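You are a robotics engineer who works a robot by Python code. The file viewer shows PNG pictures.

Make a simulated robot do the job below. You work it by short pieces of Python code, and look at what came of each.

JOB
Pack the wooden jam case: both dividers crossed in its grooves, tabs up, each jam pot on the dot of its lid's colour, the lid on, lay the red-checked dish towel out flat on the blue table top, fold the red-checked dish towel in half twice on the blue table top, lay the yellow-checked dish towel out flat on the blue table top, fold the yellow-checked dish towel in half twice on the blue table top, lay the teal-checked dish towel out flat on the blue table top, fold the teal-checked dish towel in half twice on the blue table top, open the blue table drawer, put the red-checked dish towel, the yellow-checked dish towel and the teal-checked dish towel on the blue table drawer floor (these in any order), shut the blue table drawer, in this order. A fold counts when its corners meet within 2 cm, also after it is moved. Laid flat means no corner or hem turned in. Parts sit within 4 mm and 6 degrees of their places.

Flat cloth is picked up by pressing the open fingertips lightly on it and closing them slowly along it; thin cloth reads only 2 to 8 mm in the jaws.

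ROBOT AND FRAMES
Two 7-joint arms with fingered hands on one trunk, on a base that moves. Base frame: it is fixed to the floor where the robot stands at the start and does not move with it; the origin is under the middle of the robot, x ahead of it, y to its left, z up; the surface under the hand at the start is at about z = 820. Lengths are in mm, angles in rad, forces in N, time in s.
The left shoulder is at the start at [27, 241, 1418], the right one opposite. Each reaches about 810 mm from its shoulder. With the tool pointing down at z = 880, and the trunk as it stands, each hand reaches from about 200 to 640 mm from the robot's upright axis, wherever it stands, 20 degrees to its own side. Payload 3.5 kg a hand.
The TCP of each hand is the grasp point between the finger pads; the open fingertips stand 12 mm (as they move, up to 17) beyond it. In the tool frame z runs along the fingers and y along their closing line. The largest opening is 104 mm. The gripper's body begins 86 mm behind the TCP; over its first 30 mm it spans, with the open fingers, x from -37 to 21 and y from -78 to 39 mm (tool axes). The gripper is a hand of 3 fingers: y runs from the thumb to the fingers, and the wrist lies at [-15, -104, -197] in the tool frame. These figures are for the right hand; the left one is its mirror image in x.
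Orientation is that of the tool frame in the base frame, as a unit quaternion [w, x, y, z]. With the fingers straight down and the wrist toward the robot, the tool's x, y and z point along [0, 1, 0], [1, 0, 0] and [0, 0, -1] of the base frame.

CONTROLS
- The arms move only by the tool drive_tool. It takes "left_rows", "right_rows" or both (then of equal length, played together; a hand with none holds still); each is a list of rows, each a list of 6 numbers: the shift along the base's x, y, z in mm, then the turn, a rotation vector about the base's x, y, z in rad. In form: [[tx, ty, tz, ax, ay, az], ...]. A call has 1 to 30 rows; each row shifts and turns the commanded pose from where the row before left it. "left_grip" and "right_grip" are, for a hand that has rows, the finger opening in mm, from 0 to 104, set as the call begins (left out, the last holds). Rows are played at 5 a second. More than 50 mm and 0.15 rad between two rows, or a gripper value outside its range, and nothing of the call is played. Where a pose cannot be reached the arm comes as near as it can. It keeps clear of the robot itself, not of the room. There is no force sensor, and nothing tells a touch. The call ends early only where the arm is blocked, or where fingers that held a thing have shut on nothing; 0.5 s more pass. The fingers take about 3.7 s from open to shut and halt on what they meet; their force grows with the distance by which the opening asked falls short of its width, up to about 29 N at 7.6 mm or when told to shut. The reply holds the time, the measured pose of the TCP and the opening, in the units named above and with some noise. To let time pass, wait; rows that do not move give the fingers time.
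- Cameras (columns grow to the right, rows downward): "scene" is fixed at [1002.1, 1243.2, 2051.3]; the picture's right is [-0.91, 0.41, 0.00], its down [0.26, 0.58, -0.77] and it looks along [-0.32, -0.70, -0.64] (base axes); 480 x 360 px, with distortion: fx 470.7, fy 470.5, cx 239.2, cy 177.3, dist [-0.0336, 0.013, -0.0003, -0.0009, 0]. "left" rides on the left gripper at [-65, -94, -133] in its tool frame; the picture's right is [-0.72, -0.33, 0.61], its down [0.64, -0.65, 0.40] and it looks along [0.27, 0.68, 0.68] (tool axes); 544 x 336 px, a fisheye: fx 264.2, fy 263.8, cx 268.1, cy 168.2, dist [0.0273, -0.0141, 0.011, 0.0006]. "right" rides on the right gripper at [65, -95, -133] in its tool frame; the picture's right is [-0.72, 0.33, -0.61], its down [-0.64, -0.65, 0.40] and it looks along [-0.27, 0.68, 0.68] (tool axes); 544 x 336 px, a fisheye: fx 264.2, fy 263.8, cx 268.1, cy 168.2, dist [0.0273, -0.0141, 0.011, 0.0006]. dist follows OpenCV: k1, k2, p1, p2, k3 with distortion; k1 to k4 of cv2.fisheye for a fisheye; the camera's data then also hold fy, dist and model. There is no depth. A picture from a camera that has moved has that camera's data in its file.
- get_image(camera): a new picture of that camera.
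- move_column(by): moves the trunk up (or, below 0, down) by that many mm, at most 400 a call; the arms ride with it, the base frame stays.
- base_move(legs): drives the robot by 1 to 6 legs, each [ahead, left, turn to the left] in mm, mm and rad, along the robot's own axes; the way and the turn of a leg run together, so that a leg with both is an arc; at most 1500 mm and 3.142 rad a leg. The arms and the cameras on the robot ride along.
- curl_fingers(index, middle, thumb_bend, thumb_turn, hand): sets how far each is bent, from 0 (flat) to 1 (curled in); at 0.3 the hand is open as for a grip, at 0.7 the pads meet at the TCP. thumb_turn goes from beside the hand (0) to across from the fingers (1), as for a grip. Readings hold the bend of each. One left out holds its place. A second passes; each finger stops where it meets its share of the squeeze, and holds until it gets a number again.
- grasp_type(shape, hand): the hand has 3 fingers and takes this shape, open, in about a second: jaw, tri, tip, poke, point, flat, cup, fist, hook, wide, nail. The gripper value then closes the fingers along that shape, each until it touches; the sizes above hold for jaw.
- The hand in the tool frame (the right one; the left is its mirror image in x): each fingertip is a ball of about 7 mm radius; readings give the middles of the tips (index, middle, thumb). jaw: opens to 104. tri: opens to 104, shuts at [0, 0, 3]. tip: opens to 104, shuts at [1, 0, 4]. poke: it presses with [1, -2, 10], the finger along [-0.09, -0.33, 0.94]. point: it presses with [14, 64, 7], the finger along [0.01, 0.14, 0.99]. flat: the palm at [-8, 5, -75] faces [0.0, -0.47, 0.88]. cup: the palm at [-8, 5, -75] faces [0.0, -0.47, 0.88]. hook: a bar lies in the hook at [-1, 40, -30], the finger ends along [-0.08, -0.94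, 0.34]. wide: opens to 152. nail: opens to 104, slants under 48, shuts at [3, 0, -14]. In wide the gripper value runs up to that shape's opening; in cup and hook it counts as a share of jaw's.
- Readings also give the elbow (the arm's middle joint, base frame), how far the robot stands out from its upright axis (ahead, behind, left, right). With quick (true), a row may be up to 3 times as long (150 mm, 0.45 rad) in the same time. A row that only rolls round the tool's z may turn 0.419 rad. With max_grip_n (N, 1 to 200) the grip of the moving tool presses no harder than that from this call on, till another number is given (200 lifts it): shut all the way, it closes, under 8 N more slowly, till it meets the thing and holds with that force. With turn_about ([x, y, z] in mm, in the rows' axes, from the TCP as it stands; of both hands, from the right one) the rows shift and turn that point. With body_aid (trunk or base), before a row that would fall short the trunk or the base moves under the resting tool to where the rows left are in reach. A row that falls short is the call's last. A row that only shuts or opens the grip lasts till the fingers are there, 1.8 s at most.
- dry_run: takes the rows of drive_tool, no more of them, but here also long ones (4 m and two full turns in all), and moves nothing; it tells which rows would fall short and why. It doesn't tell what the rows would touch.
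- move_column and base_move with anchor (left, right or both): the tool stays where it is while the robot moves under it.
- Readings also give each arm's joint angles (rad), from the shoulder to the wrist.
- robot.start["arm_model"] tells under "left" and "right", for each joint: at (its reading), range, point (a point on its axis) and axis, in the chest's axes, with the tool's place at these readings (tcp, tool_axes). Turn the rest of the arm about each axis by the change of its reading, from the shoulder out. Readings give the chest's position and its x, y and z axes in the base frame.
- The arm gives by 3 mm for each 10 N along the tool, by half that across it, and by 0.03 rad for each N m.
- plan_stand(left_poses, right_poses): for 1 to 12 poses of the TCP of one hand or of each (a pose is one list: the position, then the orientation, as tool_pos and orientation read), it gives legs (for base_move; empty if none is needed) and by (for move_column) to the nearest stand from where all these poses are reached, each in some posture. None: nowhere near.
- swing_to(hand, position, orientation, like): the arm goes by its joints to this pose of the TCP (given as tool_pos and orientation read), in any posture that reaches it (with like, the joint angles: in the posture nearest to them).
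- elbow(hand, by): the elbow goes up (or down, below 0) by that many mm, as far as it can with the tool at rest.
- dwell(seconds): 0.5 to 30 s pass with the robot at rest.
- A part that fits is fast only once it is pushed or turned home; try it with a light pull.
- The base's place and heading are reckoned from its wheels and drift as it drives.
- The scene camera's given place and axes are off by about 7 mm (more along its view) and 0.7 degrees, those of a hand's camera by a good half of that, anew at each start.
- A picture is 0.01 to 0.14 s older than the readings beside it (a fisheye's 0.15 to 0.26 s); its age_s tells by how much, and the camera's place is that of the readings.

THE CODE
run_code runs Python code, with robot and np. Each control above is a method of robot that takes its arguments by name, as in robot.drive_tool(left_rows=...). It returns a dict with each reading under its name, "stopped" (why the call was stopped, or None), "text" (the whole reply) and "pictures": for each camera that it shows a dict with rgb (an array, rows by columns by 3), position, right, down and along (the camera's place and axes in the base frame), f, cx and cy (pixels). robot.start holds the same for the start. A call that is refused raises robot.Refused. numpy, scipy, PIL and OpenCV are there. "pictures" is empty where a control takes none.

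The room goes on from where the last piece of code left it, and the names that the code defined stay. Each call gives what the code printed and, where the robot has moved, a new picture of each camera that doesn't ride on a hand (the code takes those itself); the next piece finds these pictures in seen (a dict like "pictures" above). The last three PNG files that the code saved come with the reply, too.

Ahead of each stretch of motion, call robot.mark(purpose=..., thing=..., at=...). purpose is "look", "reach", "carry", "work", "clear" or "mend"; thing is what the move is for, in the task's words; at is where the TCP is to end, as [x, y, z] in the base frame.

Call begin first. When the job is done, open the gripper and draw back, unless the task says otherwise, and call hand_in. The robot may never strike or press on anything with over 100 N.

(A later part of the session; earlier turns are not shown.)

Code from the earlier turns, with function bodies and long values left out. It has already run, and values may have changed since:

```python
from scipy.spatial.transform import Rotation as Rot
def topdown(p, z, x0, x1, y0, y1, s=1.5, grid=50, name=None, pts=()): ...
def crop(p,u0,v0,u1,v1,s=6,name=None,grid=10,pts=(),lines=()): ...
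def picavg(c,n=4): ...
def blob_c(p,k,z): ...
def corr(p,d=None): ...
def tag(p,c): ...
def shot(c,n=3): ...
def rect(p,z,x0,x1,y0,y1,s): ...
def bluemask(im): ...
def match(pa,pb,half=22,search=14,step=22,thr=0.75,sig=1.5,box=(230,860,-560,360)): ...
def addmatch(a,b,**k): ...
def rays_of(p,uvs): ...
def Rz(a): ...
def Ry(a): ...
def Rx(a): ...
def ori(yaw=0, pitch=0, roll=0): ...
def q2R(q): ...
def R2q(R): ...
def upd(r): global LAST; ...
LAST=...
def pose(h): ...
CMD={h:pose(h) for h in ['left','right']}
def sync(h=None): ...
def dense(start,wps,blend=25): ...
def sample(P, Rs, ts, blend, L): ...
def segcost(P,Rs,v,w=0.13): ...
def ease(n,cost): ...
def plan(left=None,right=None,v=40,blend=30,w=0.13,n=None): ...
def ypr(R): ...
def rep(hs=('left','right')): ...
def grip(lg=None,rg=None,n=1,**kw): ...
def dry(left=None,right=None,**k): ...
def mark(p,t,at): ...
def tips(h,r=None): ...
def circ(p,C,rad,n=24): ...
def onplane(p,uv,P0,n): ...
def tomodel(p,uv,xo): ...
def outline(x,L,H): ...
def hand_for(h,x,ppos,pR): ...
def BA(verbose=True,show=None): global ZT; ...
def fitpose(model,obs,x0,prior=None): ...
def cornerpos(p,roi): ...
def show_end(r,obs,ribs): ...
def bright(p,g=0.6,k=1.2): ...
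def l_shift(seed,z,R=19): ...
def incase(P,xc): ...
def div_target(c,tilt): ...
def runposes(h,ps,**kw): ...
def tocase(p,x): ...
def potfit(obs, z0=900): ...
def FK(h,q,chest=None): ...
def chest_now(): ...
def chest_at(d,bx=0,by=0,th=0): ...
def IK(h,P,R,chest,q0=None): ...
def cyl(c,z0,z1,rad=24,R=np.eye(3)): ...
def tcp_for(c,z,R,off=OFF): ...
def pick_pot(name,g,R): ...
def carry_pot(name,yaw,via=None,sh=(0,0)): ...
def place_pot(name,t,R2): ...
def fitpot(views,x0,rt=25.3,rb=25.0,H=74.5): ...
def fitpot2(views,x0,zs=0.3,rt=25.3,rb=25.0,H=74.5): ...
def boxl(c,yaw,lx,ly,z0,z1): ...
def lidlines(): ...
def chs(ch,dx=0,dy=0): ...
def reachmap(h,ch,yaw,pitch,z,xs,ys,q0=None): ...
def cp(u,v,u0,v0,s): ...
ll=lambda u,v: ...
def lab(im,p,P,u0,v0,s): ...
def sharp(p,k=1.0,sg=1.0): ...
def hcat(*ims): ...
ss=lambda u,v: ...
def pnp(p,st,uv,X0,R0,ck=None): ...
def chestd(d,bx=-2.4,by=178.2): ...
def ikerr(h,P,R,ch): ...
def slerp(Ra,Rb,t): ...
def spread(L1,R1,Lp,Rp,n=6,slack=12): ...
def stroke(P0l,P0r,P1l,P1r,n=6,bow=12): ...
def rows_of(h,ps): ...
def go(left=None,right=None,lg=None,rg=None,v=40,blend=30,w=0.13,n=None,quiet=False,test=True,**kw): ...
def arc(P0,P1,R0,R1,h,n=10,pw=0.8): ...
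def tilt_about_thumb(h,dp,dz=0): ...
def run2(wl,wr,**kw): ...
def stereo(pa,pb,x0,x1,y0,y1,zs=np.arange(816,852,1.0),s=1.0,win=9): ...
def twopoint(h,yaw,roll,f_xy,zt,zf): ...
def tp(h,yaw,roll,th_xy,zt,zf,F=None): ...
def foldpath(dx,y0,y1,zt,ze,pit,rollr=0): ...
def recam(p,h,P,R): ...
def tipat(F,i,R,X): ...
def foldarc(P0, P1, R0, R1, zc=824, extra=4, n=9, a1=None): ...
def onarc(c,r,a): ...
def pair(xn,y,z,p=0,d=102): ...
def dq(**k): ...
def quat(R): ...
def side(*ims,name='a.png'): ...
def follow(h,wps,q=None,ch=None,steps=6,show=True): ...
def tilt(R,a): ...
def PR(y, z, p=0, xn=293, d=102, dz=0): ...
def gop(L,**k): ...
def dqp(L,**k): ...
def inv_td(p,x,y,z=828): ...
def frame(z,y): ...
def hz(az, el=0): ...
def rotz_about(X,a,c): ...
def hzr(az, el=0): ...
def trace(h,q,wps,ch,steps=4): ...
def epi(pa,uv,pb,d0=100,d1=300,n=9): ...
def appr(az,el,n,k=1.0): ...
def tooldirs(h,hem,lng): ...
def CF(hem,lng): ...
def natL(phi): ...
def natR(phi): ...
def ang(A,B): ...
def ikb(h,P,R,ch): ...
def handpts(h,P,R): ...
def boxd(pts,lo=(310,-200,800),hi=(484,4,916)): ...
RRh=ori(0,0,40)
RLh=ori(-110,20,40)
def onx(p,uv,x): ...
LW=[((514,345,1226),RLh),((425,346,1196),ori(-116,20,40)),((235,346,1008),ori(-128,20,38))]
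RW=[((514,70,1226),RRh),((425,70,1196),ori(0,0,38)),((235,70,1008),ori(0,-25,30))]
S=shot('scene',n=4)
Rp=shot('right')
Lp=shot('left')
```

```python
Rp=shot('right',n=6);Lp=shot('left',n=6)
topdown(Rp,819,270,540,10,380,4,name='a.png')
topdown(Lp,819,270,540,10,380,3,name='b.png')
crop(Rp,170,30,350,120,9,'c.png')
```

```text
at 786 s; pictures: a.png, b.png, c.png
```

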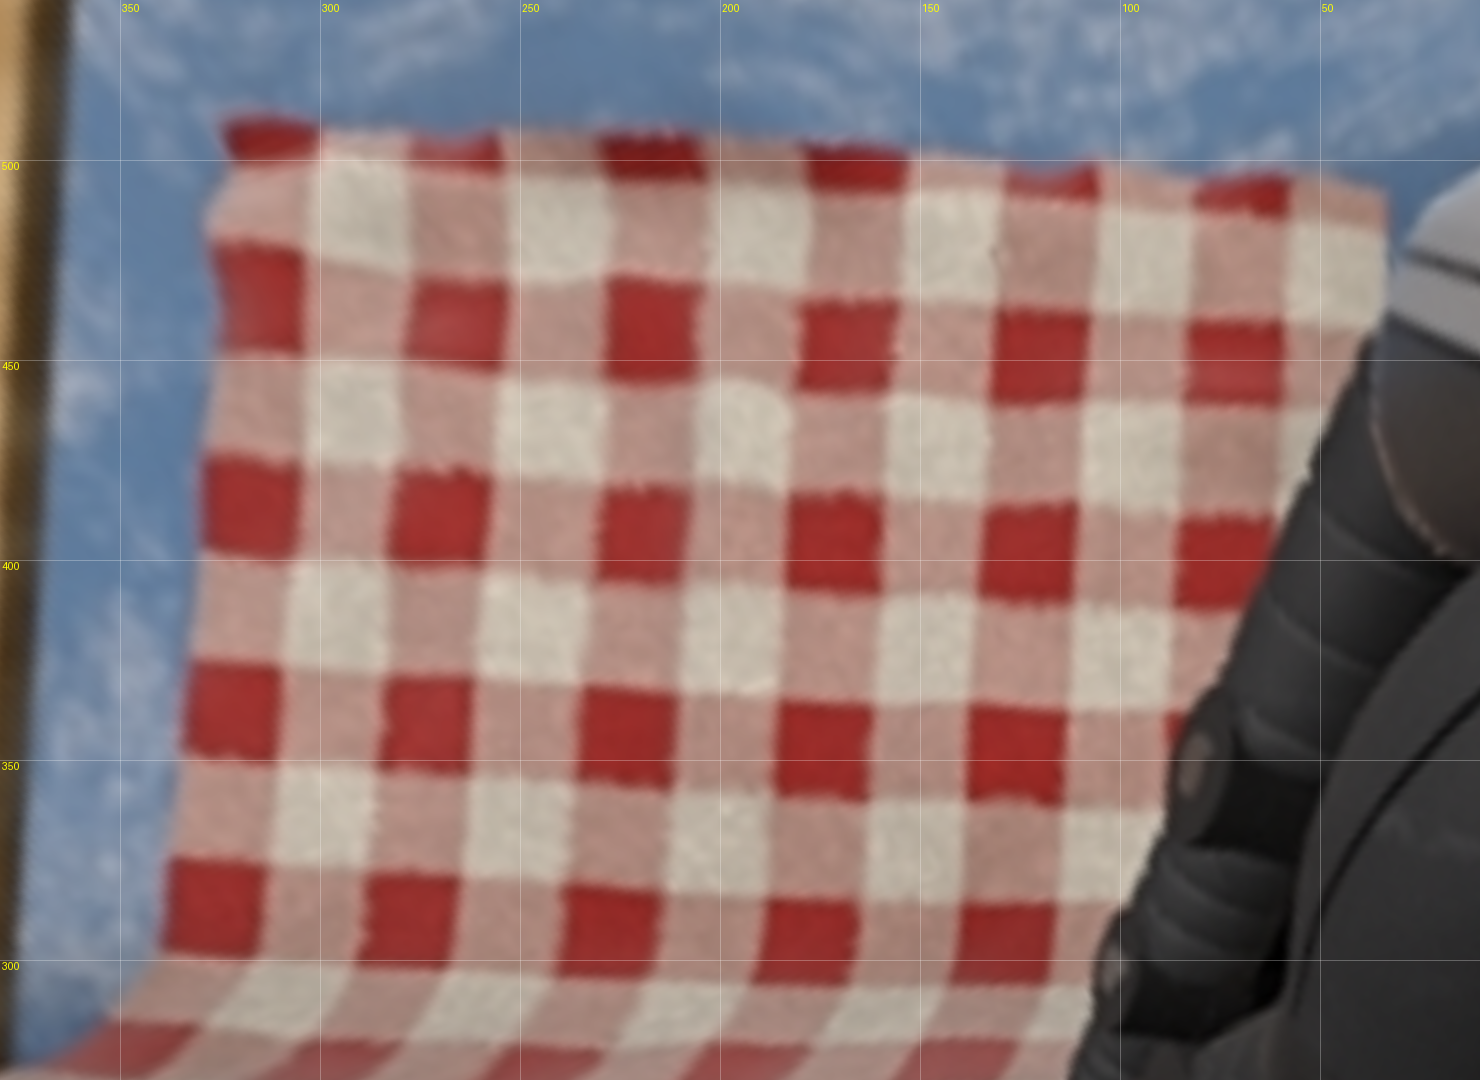

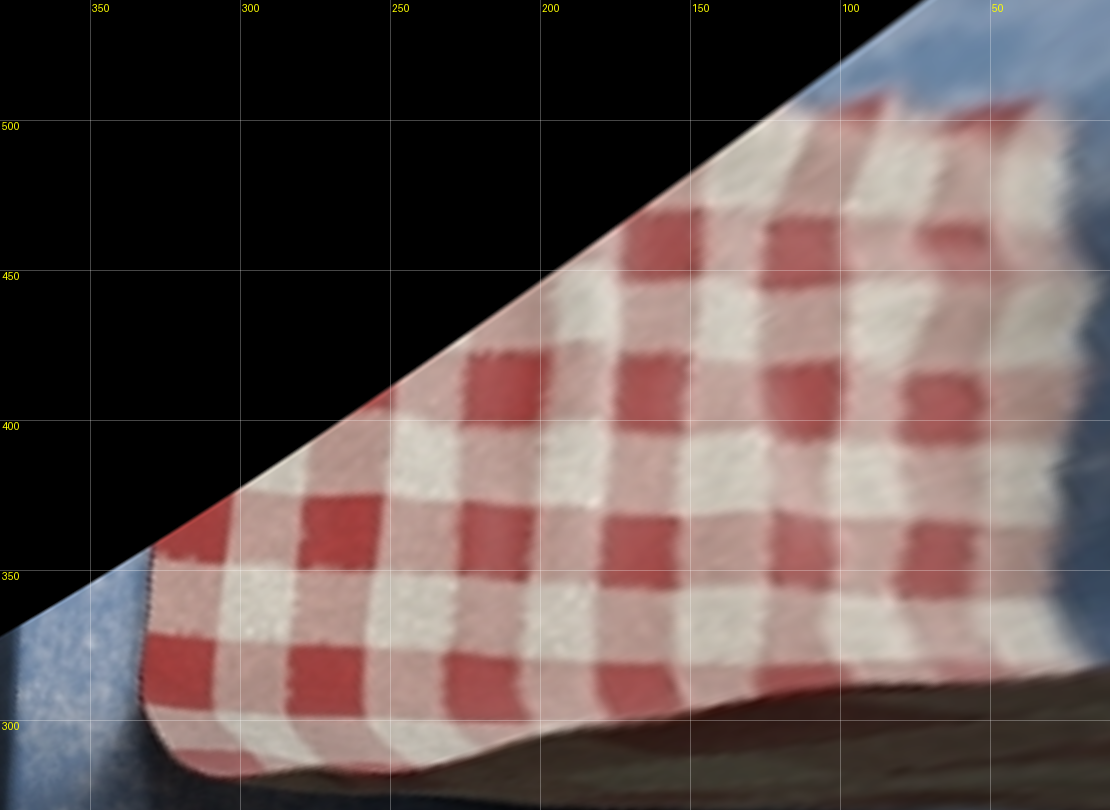

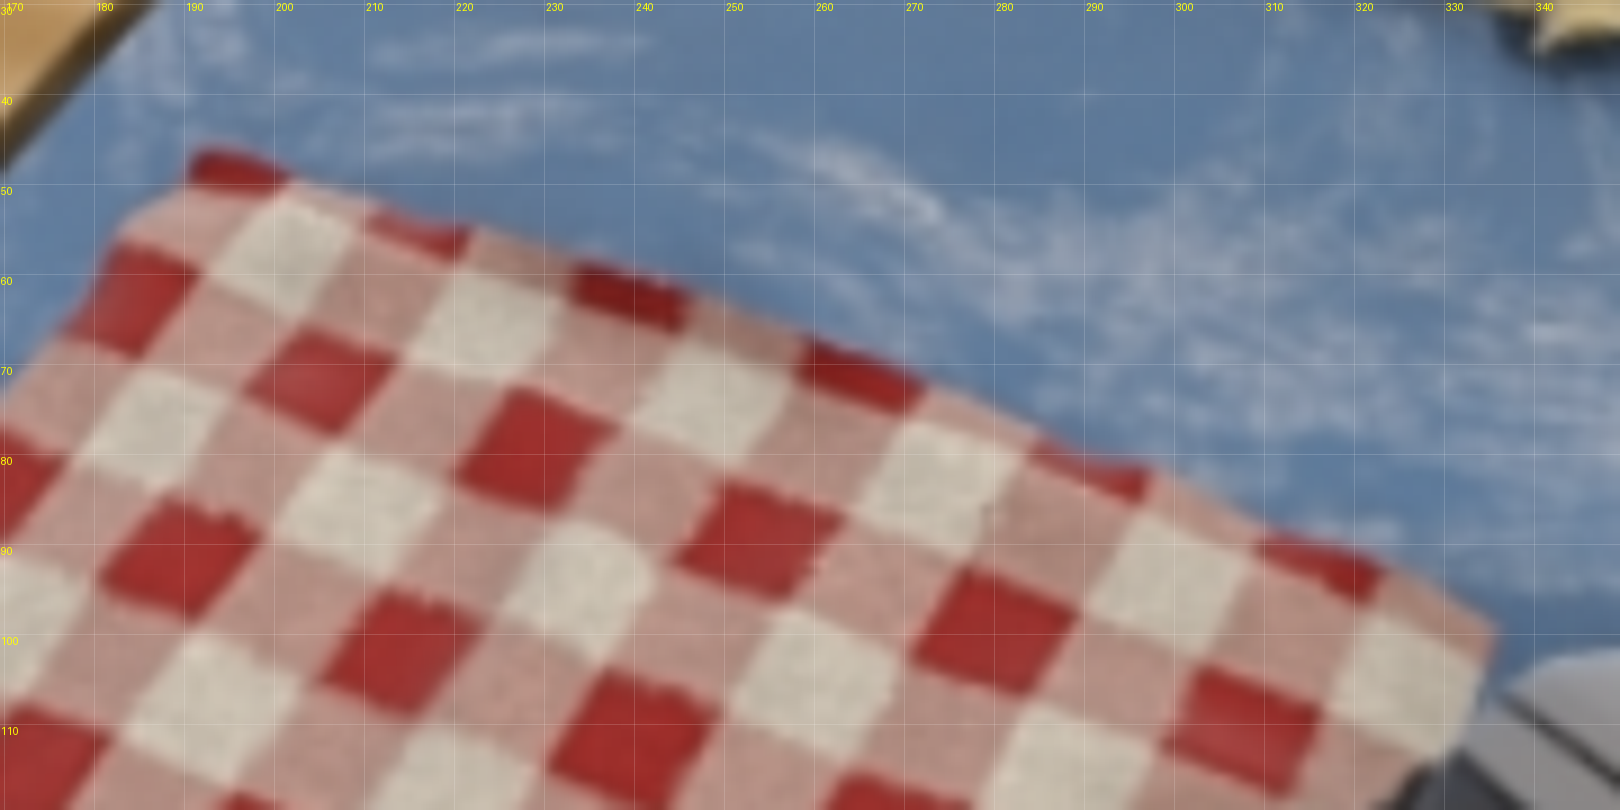

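```python
RLf=ori(-100,28,12); RRf=ori(-15,-42,6)
LW=[((330,335,950),ori(-118,24,30)),((430,322,880),ori(-105,28,18)),((488,315,842),RLf)]
RW=[((323,62,950),ori(-5,-30,15)),((418,51,880),ori(-12,-38,6)),((470,45,842),RRf)]
print(dq(left=LW+[((502,315,834),RLf)],right=RW+[((484,45,834),RRf)],v=20))
for h,W in (('left',LW+[((502,315,834),RLf)]),('right',RW+[((484,45,834),RRf)])):
    o=trace(h,np.array(LAST[h+'_joint angles']),[CMD[h]]+W,chest_now())
    for (q,e,el),(P,R) in zip(o,W):
        hp=handpts(h,P,R); print(h,P,q,round(e,1),el.round(),'minz body',hp[np.linalg.norm(hp-P,axis=1)>40][:,2].min().round(),'case',round(boxd(hp)))
rows,end=plan(LW,RW,20,30,0.13,None)
P,R=CMD['right']; c=[]
for r_ in rows['right']:
    P=P+r_[:3]; R=Rot.from_rotvec(r_[3:]).as_matrix()@R; c.append(round(boxd(handpts('right',P,R))))
print(c)
```

```text
every row is in reach
left (330, 335, 950) [ 0.65  0.55 -0.07  1.94  1.81 -1.63 -1.34] 0.0 [114. 576. 905.] minz body 956.0 case 319
left (430, 322, 880) [ 0.85  0.41 -0.23  1.39  1.65 -1.59 -1.46] 0.0 [166. 535. 919.] minz body 890.0 case 303
left (488, 315, 842) [ 1.07  0.3  -0.31  0.89  1.58 -1.58 -1.64] 0.0 [214. 500. 957.] minz body 855.0 case 297
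left (502, 315, 834) [ 1.14  0.26 -0.33  0.71  1.57 -1.58 -1.74] 0.0 [229. 490. 974.] minz body 847.0 case 298
right (323, 62, 950) [ 1.36  0.68 -0.93  2.06  1.36 -1.8   1.45] 0.0 [ 214. -232. 1042.] minz body 961.0 case 47
right (418, 51, 880) [ 1.41  0.48 -1.08  1.43  1.25 -1.76  1.12] 0.0 [ 245. -175. 1038.] minz body 888.0 case 3
right (470, 45, 842) [ 1.44  0.31 -1.11  0.96  1.23 -1.66  0.9 ] 0.0 [ 262. -128. 1042.] minz body 846.0 case 11
right (484, 45, 834) [ 1.47  0.25 -1.12  0.81  1.22 -1.63  0.82] 0.0 [ 267. -110. 1047.] minz body 838.0 case 11
[98, 87, 78, 65, 56, 49, 40, 29, 18, 9, 6, 4, 2, 3, 13, 12, 11]
at 786 s; pictures: scene
```

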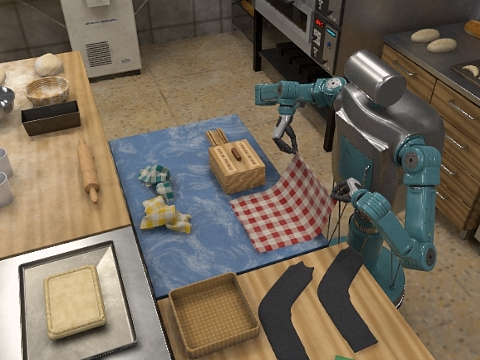

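```python
RRf=ori(-15,-42,0)
LW=[((330,336,952),ori(-118,24,30)),((430,325,884),ori(-105,28,18)),((484,316,846),RLf)]
RW=[((322,64,952),ori(-3,-30,8)),((416,56,886),ori(-10,-38,-6)),((466,47,846),RRf)]
rows,end=plan(LW,RW,16,30,0.13,None)
P,R=CMD['right']; c=[]
for r_ in rows['right']:
    P=P+r_[:3]; R=Rot.from_rotvec(r_[3:]).as_matrix()@R; c.append(round(boxd(handpts('right',P,R))))
print(c)
assert min(c)>=10
mark('work','red-checked dish towel',[466,47,846])
upd(robot.elbow(hand='left',by=110)); rep(['left'])
go(left=LW,right=RW,v=16)
S=shot('scene',n=4);Rp=shot('right');Lp=shot('left')
crop(Rp,0,0,544,336,2,'c.png');crop(Lp,0,0,544,336,2,'b.png');topdown(S,823,240,560,0,380,3,name='a.png')
```

```text
[99, 92, 85, 75, 67, 60, 55, 50, 45, 40, 33, 26, 22, 20, 19, 18, 14, 14, 21, 18, 17]
left [ 237.1  346.2 1005.9] [-128.    19.9   38.1] w 0.0 err [ 2.1  0.2 -2.1] [ 0.  -0.2  0. ] q [0.55, 1.18, -0.16, 2.28, 2.31, -1.18, -1.57] elb [42.0, 697.0, 1021.0]
t 791.9 rows 21 stopped None
left [486.6 316.5 843.9] [-100.    27.7   12. ] w 0.0 err [ 2.6  0.5 -2.1] [ 0.3 -0.   0. ] q [1.14, 0.44, -0.68, 0.92, 1.91, -1.42, -1.65] elb [215.0, 533.0, 976.0]
right [467.4  46.8 844.2] [-14.6 -42.    0. ] w 0.0 err [ 1.4 -0.2 -1.8] [0.  0.  0.4] q [1.54, 0.27, -1.29, 0.9, 1.33, -1.65, 0.85] elb [270.0, -114.0, 1062.0]
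at 792 s; pictures: scene, c.png, b.png, a.png
```

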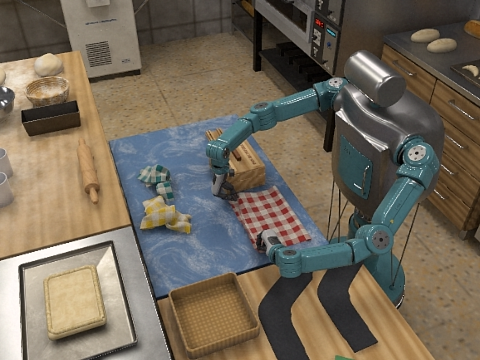

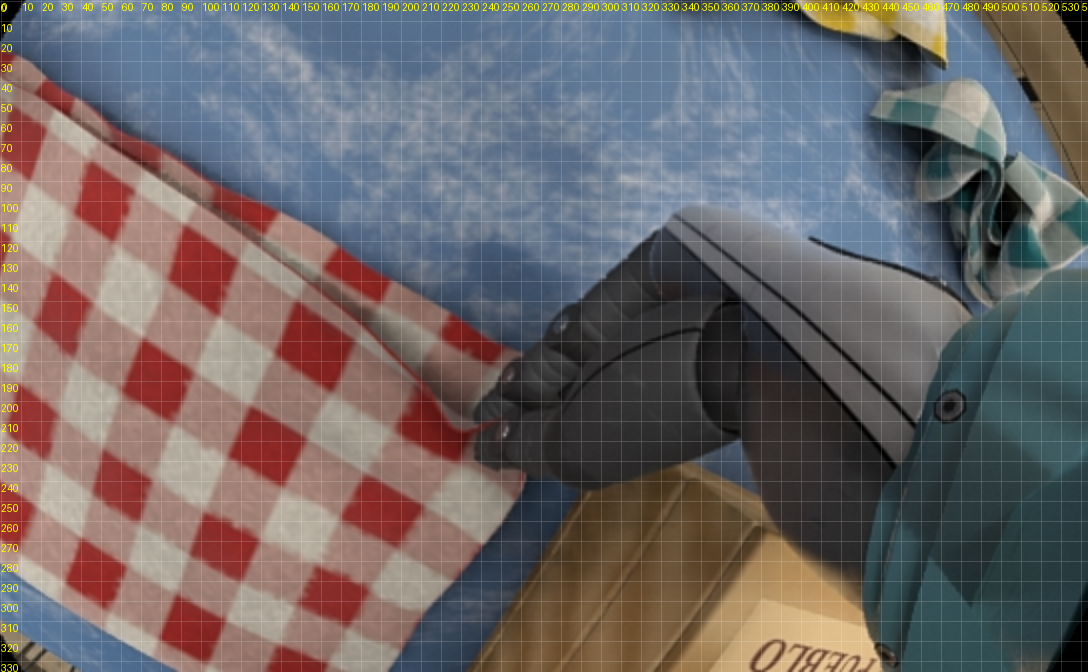

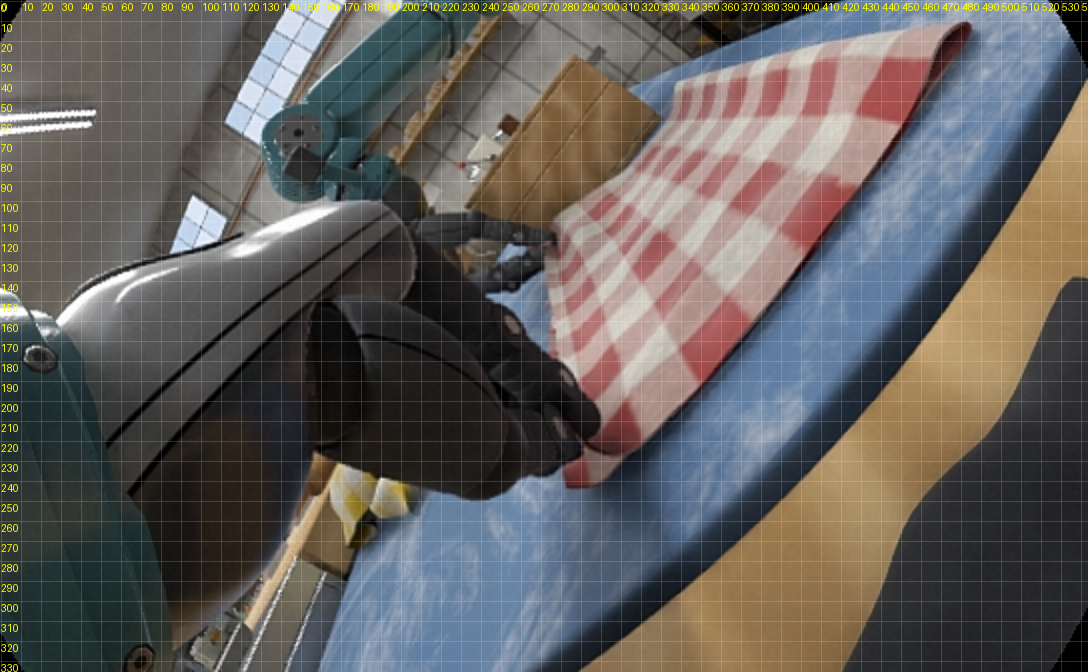

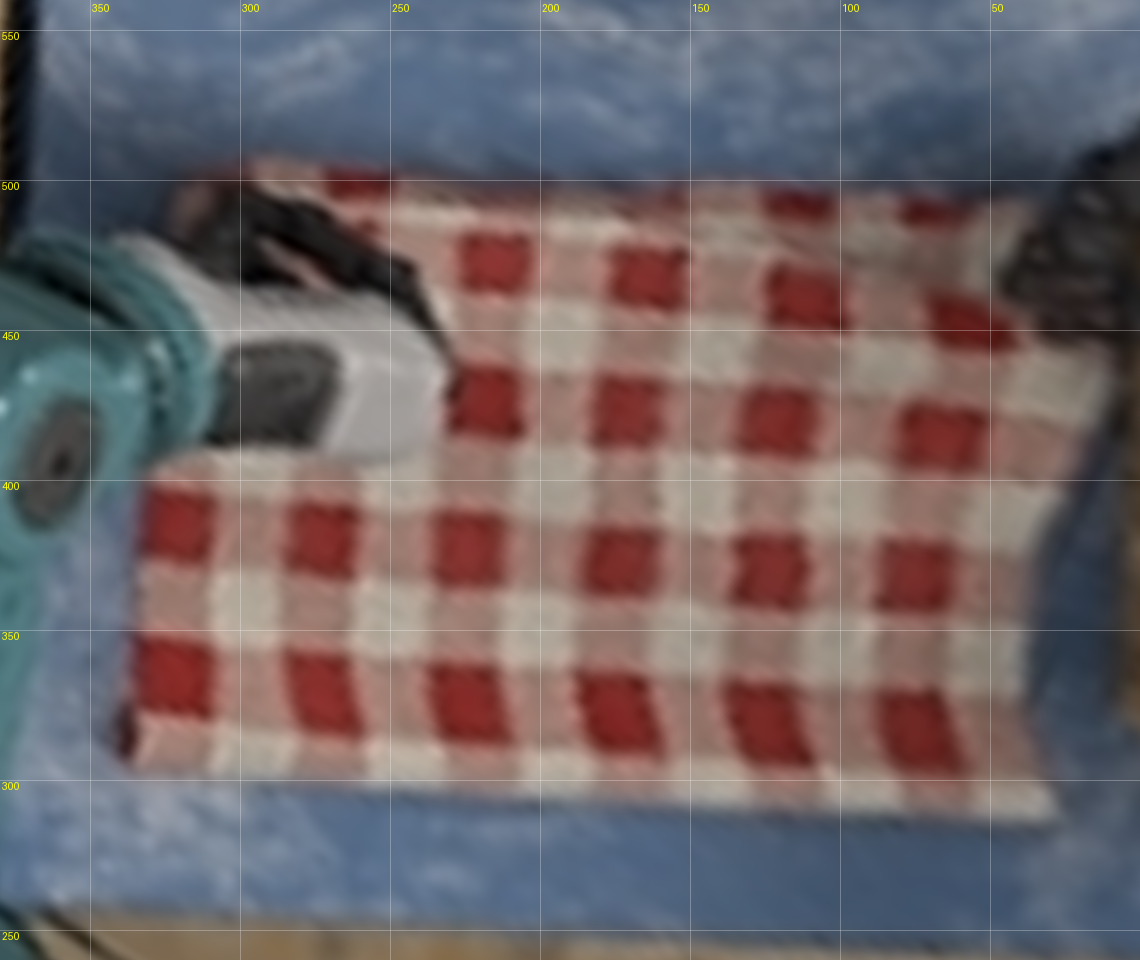

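```python
Rp=shot('right',n=6);Lp=shot('left',n=6)
topdown(Rp,823,280,530,0,340,4,name='a.png')
topdown(Lp,823,280,530,150,360,4,name='b.png')
crop(bright(Lp,0.8,1.2),260,0,500,260,5,'c.png')
```

```text
at 792 s; pictures: a.png, b.png, c.png
```

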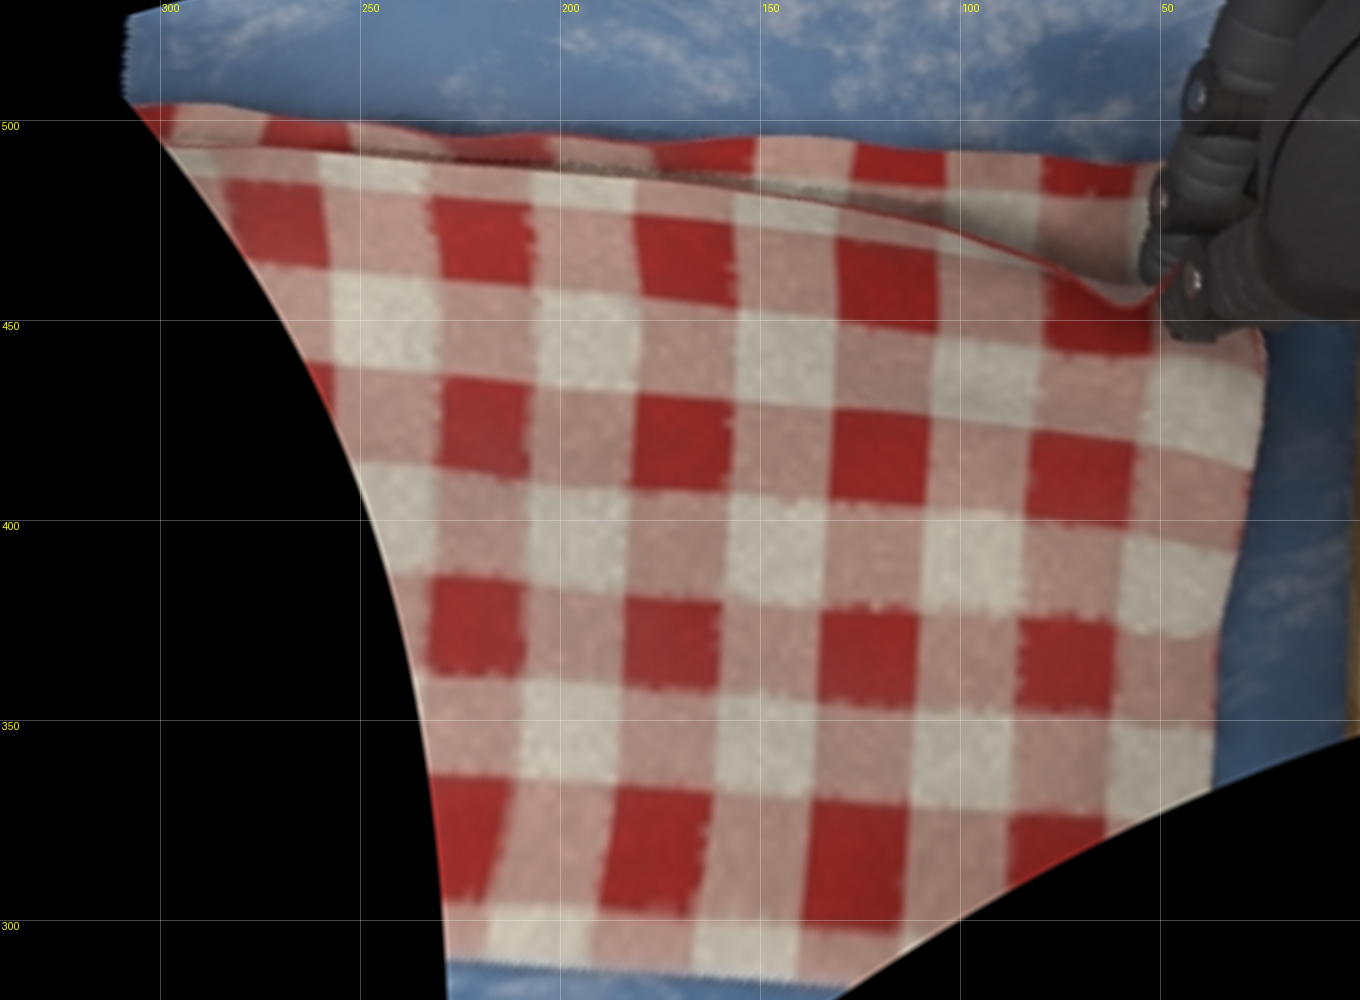

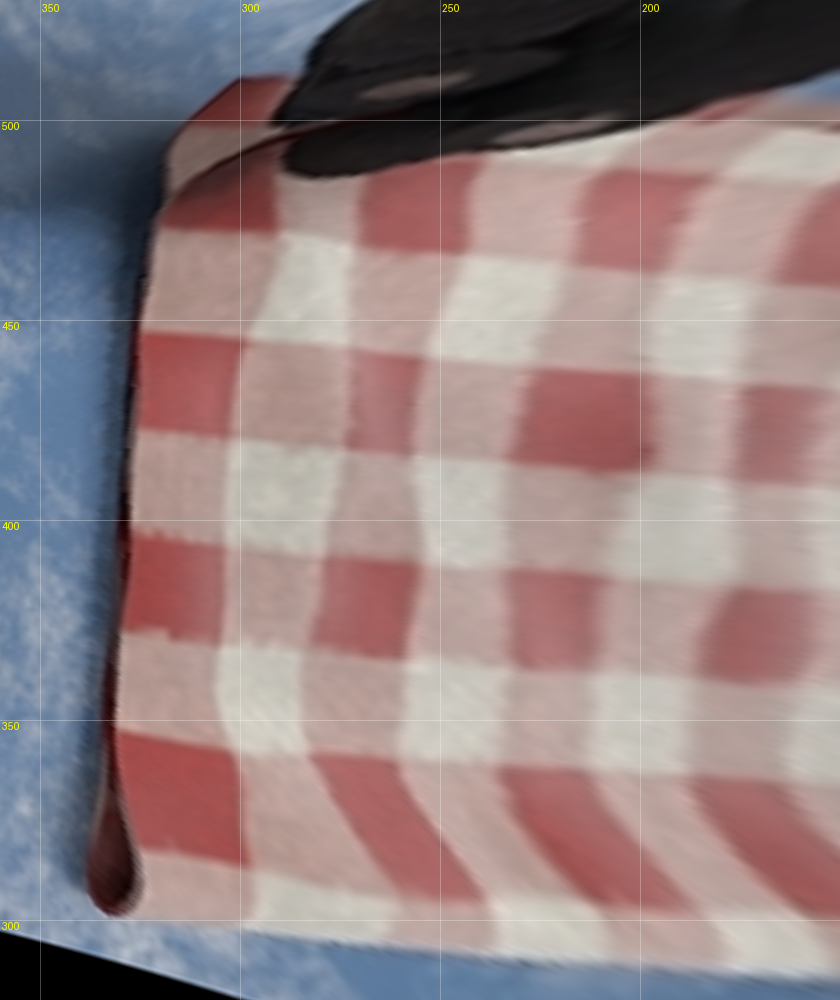

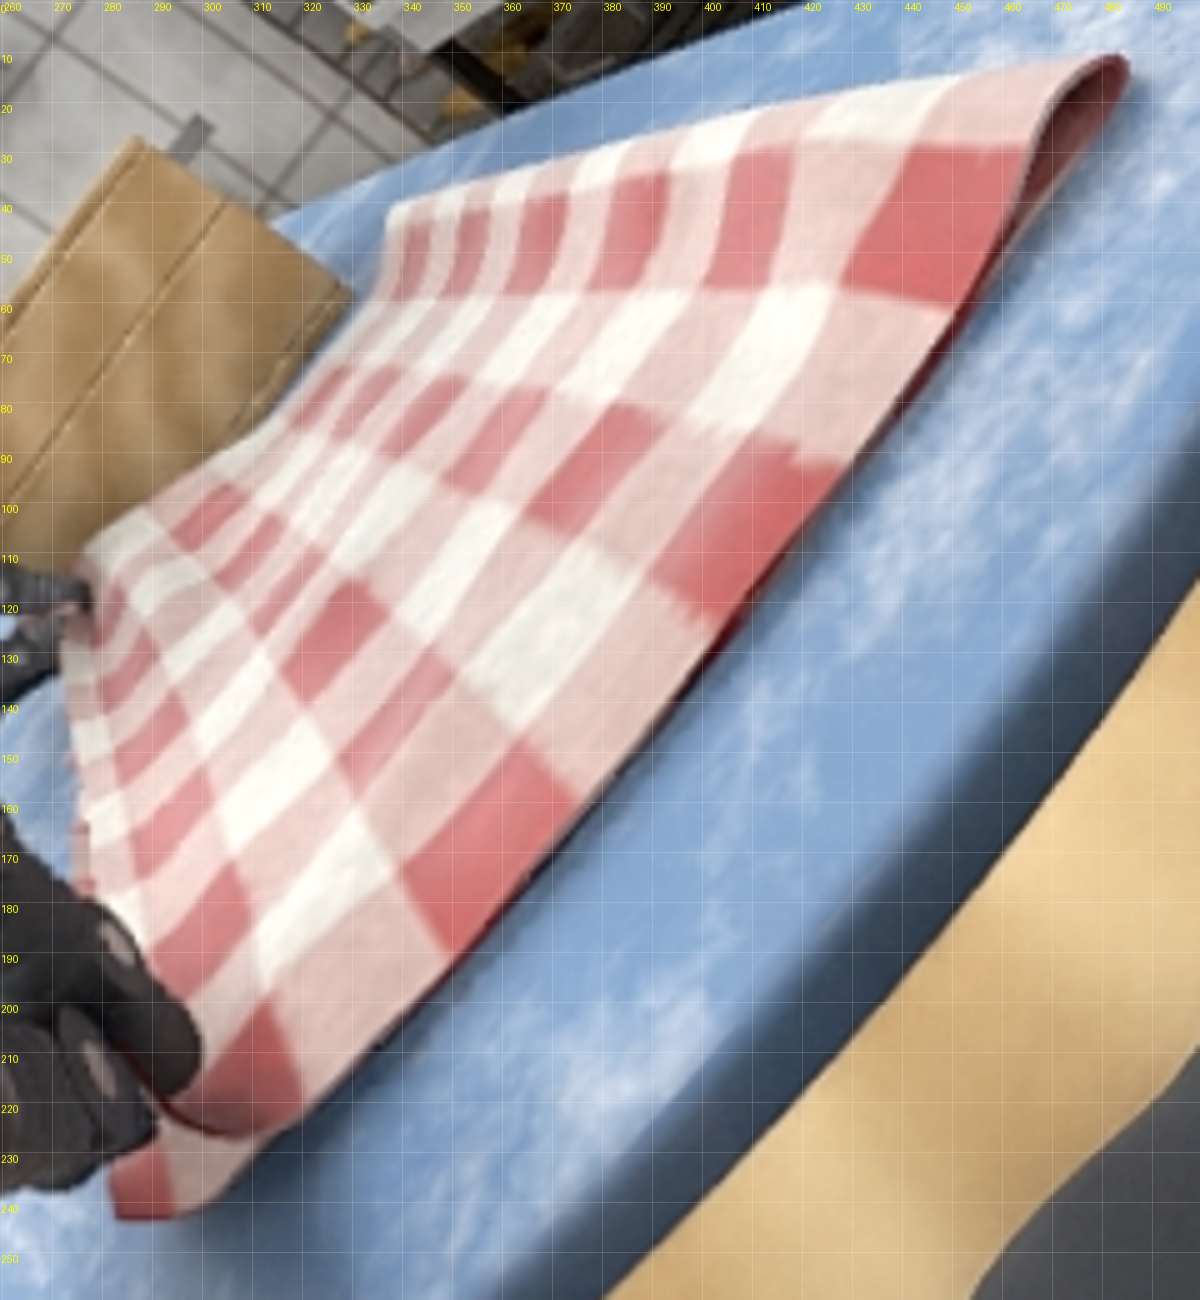

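```python
mark('work','red-checked dish towel',[479,45,836])
go(left=[((494,316,836),RLf)],right=[((479,45,836),RRf)],v=5)
Rp=shot('right',n=5);Lp=shot('left',n=5)
side(topdown(Rp,823,280,530,0,320,3),topdown(Lp,823,280,530,200,360,3),name='a.png')
side(crop(bright(Lp,0.8,1.2),250,150,390,280,6,None),crop(bright(Rp,0.8,1.2),180,160,300,280,6,None),name='c.png')
```

```text
t 793.4 rows 5 stopped None
left [496.5 315.5 834.1] [-100.1   27.8   12.1] w 0.0 err [ 2.5 -0.5 -1.9] [ 0.2 -0.1 -0.1] q [1.18, 0.39, -0.68, 0.78, 1.9, -1.44, -1.72] elb [224.0, 519.0, 982.0]
right [481.   44.9 834. ] [-14.6 -42.    0. ] w 0.0 err [ 2.  -0.1 -2. ] [0.  0.  0.4] q [1.54, 0.21, -1.3, 0.74, 1.31, -1.62, 0.76] elb [273.0, -94.0, 1063.0]
at 793 s; pictures: scene, a.png, c.png
```

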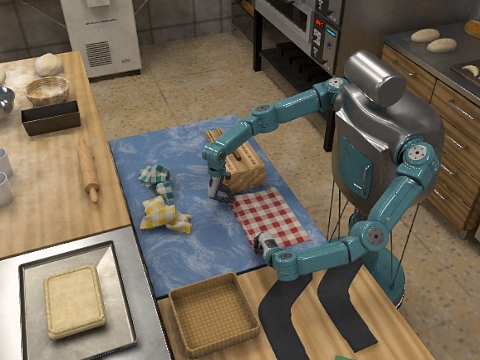

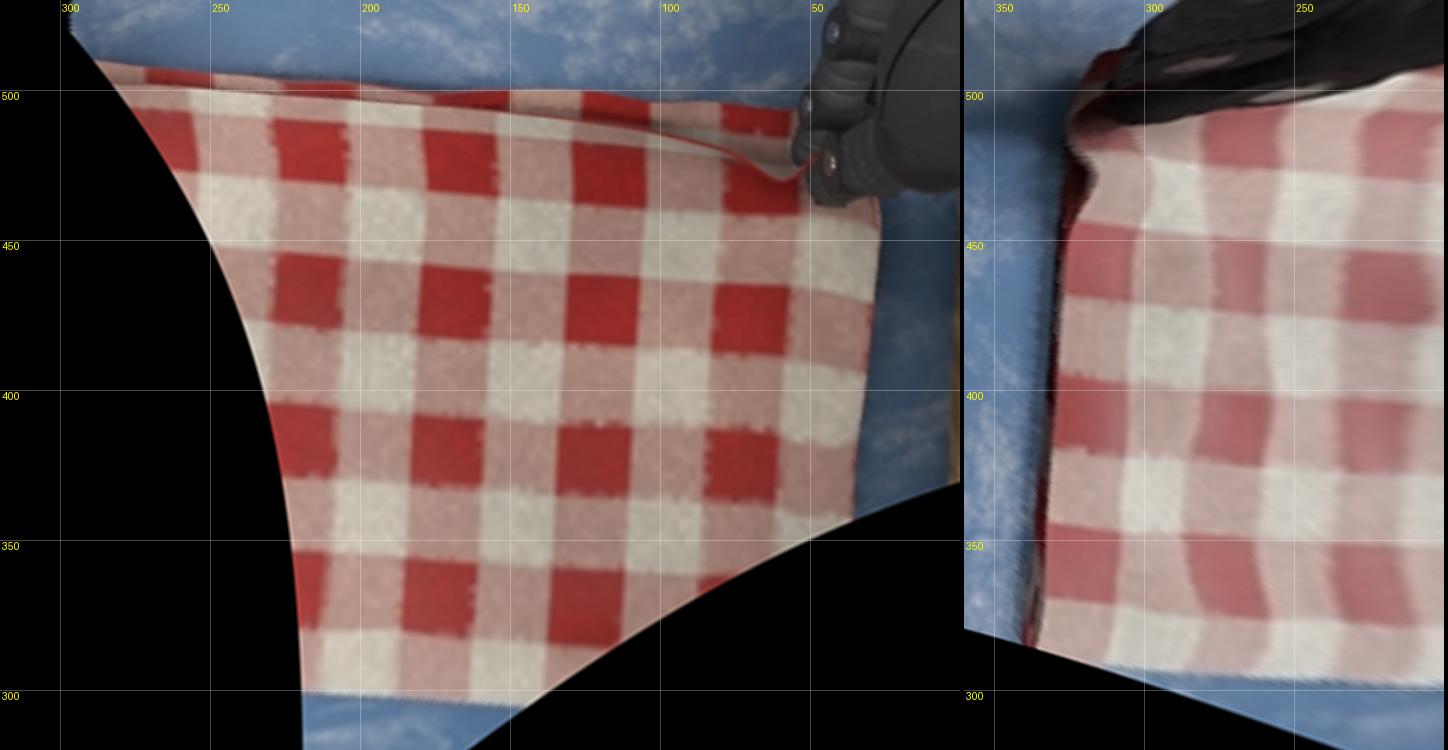

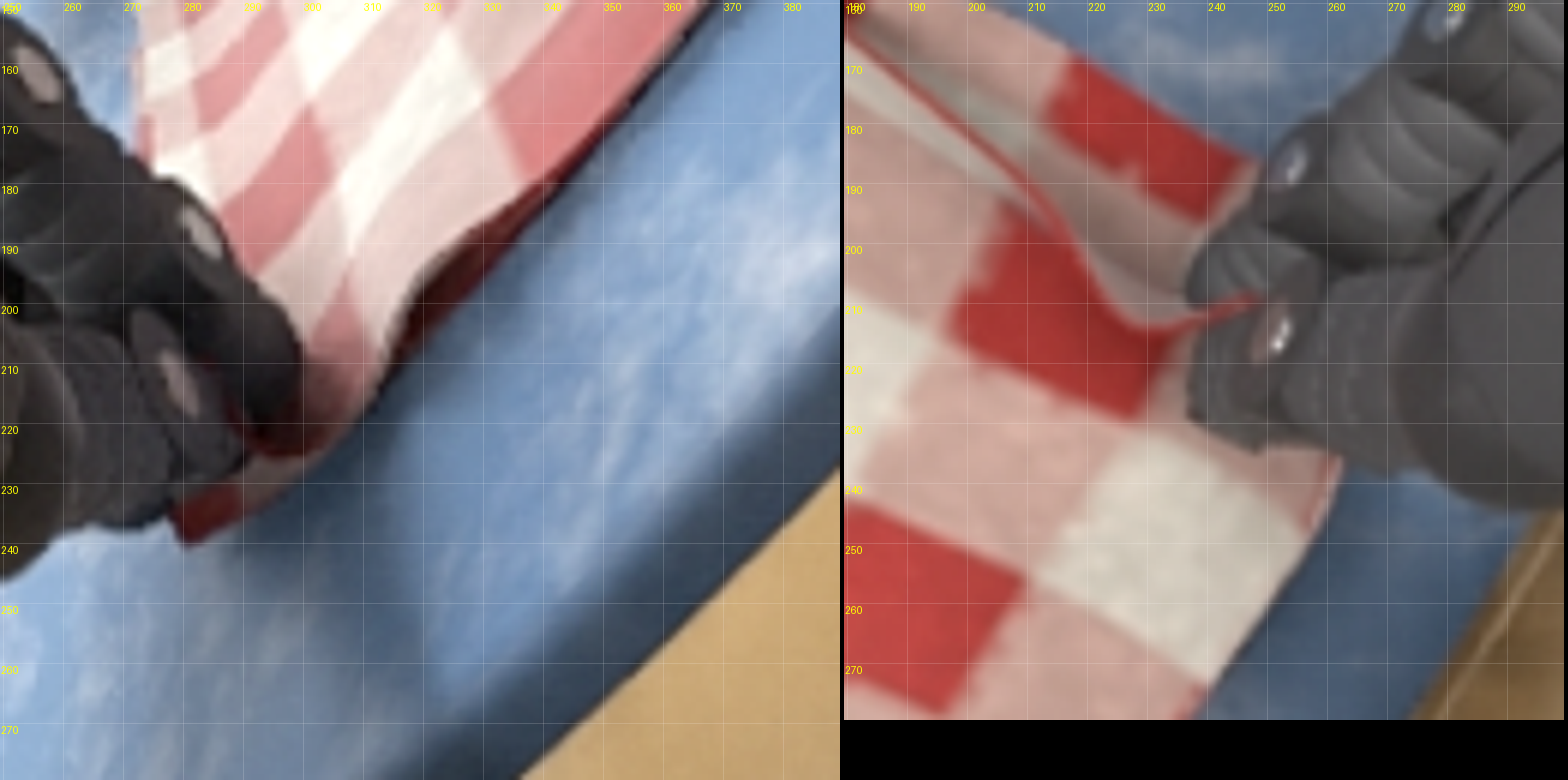

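```python
mark('work','red-checked dish towel',[485,45,837])
go(left=[((497,316,837),RLf)],right=[((485,45,837),RRf)],v=4,quiet=True)
mark('clear','red-checked dish towel',[520,52,900])
go(left=[((497,316,840),RLf)],right=[((485,45,842),RRf)],n=4,lg=14,rg=14,quiet=True)
PL=np.array([497,316,840.]);PRr=np.array([485,45,842.])
go(left=[(PL-22*RLf[:,2]+[2,3,-4],RLf),((500,335,915),ori(-97,25,8))],right=[(PRr-22*RRf[:,2]+[3,0,-3],RRf),((505,55,925),ori(-10,-32,0))],v=14,blend=8)
S=shot('scene',n=4);Rp=shot('right',n=5);Lp=shot('left',n=5)
side(topdown(Rp,823,280,530,10,350,3),topdown(Lp,823,280,530,170,360,3),name='a.png')
crop(Lp,250,0,544,300,4,'b.png');crop(Rp,0,0,400,336,4,'c.png')
```

```text
t 798.6 rows 9 stopped None
left [501.9 335.  913.2] [-97.  25.   8.] w 14.5 err [ 1.9  0.  -1.8] [-0. -0.  0.] q [1.31, 0.46, -0.72, 0.88, 1.92, -1.5, -1.48] elb [234.0, 538.0, 1020.0]
right [507.1  54.9 922.9] [-10.  -32.1  -0.1] w 16.6 err [ 2.1 -0.1 -2.1] [-0.1  0.1  0.1] q [1.71, 0.22, -1.32, 0.85, 1.3, -1.65, 0.78] elb [278.0, -99.0, 1113.0]
at 799 s; pictures: scene, a.png, b.png, c.png
```

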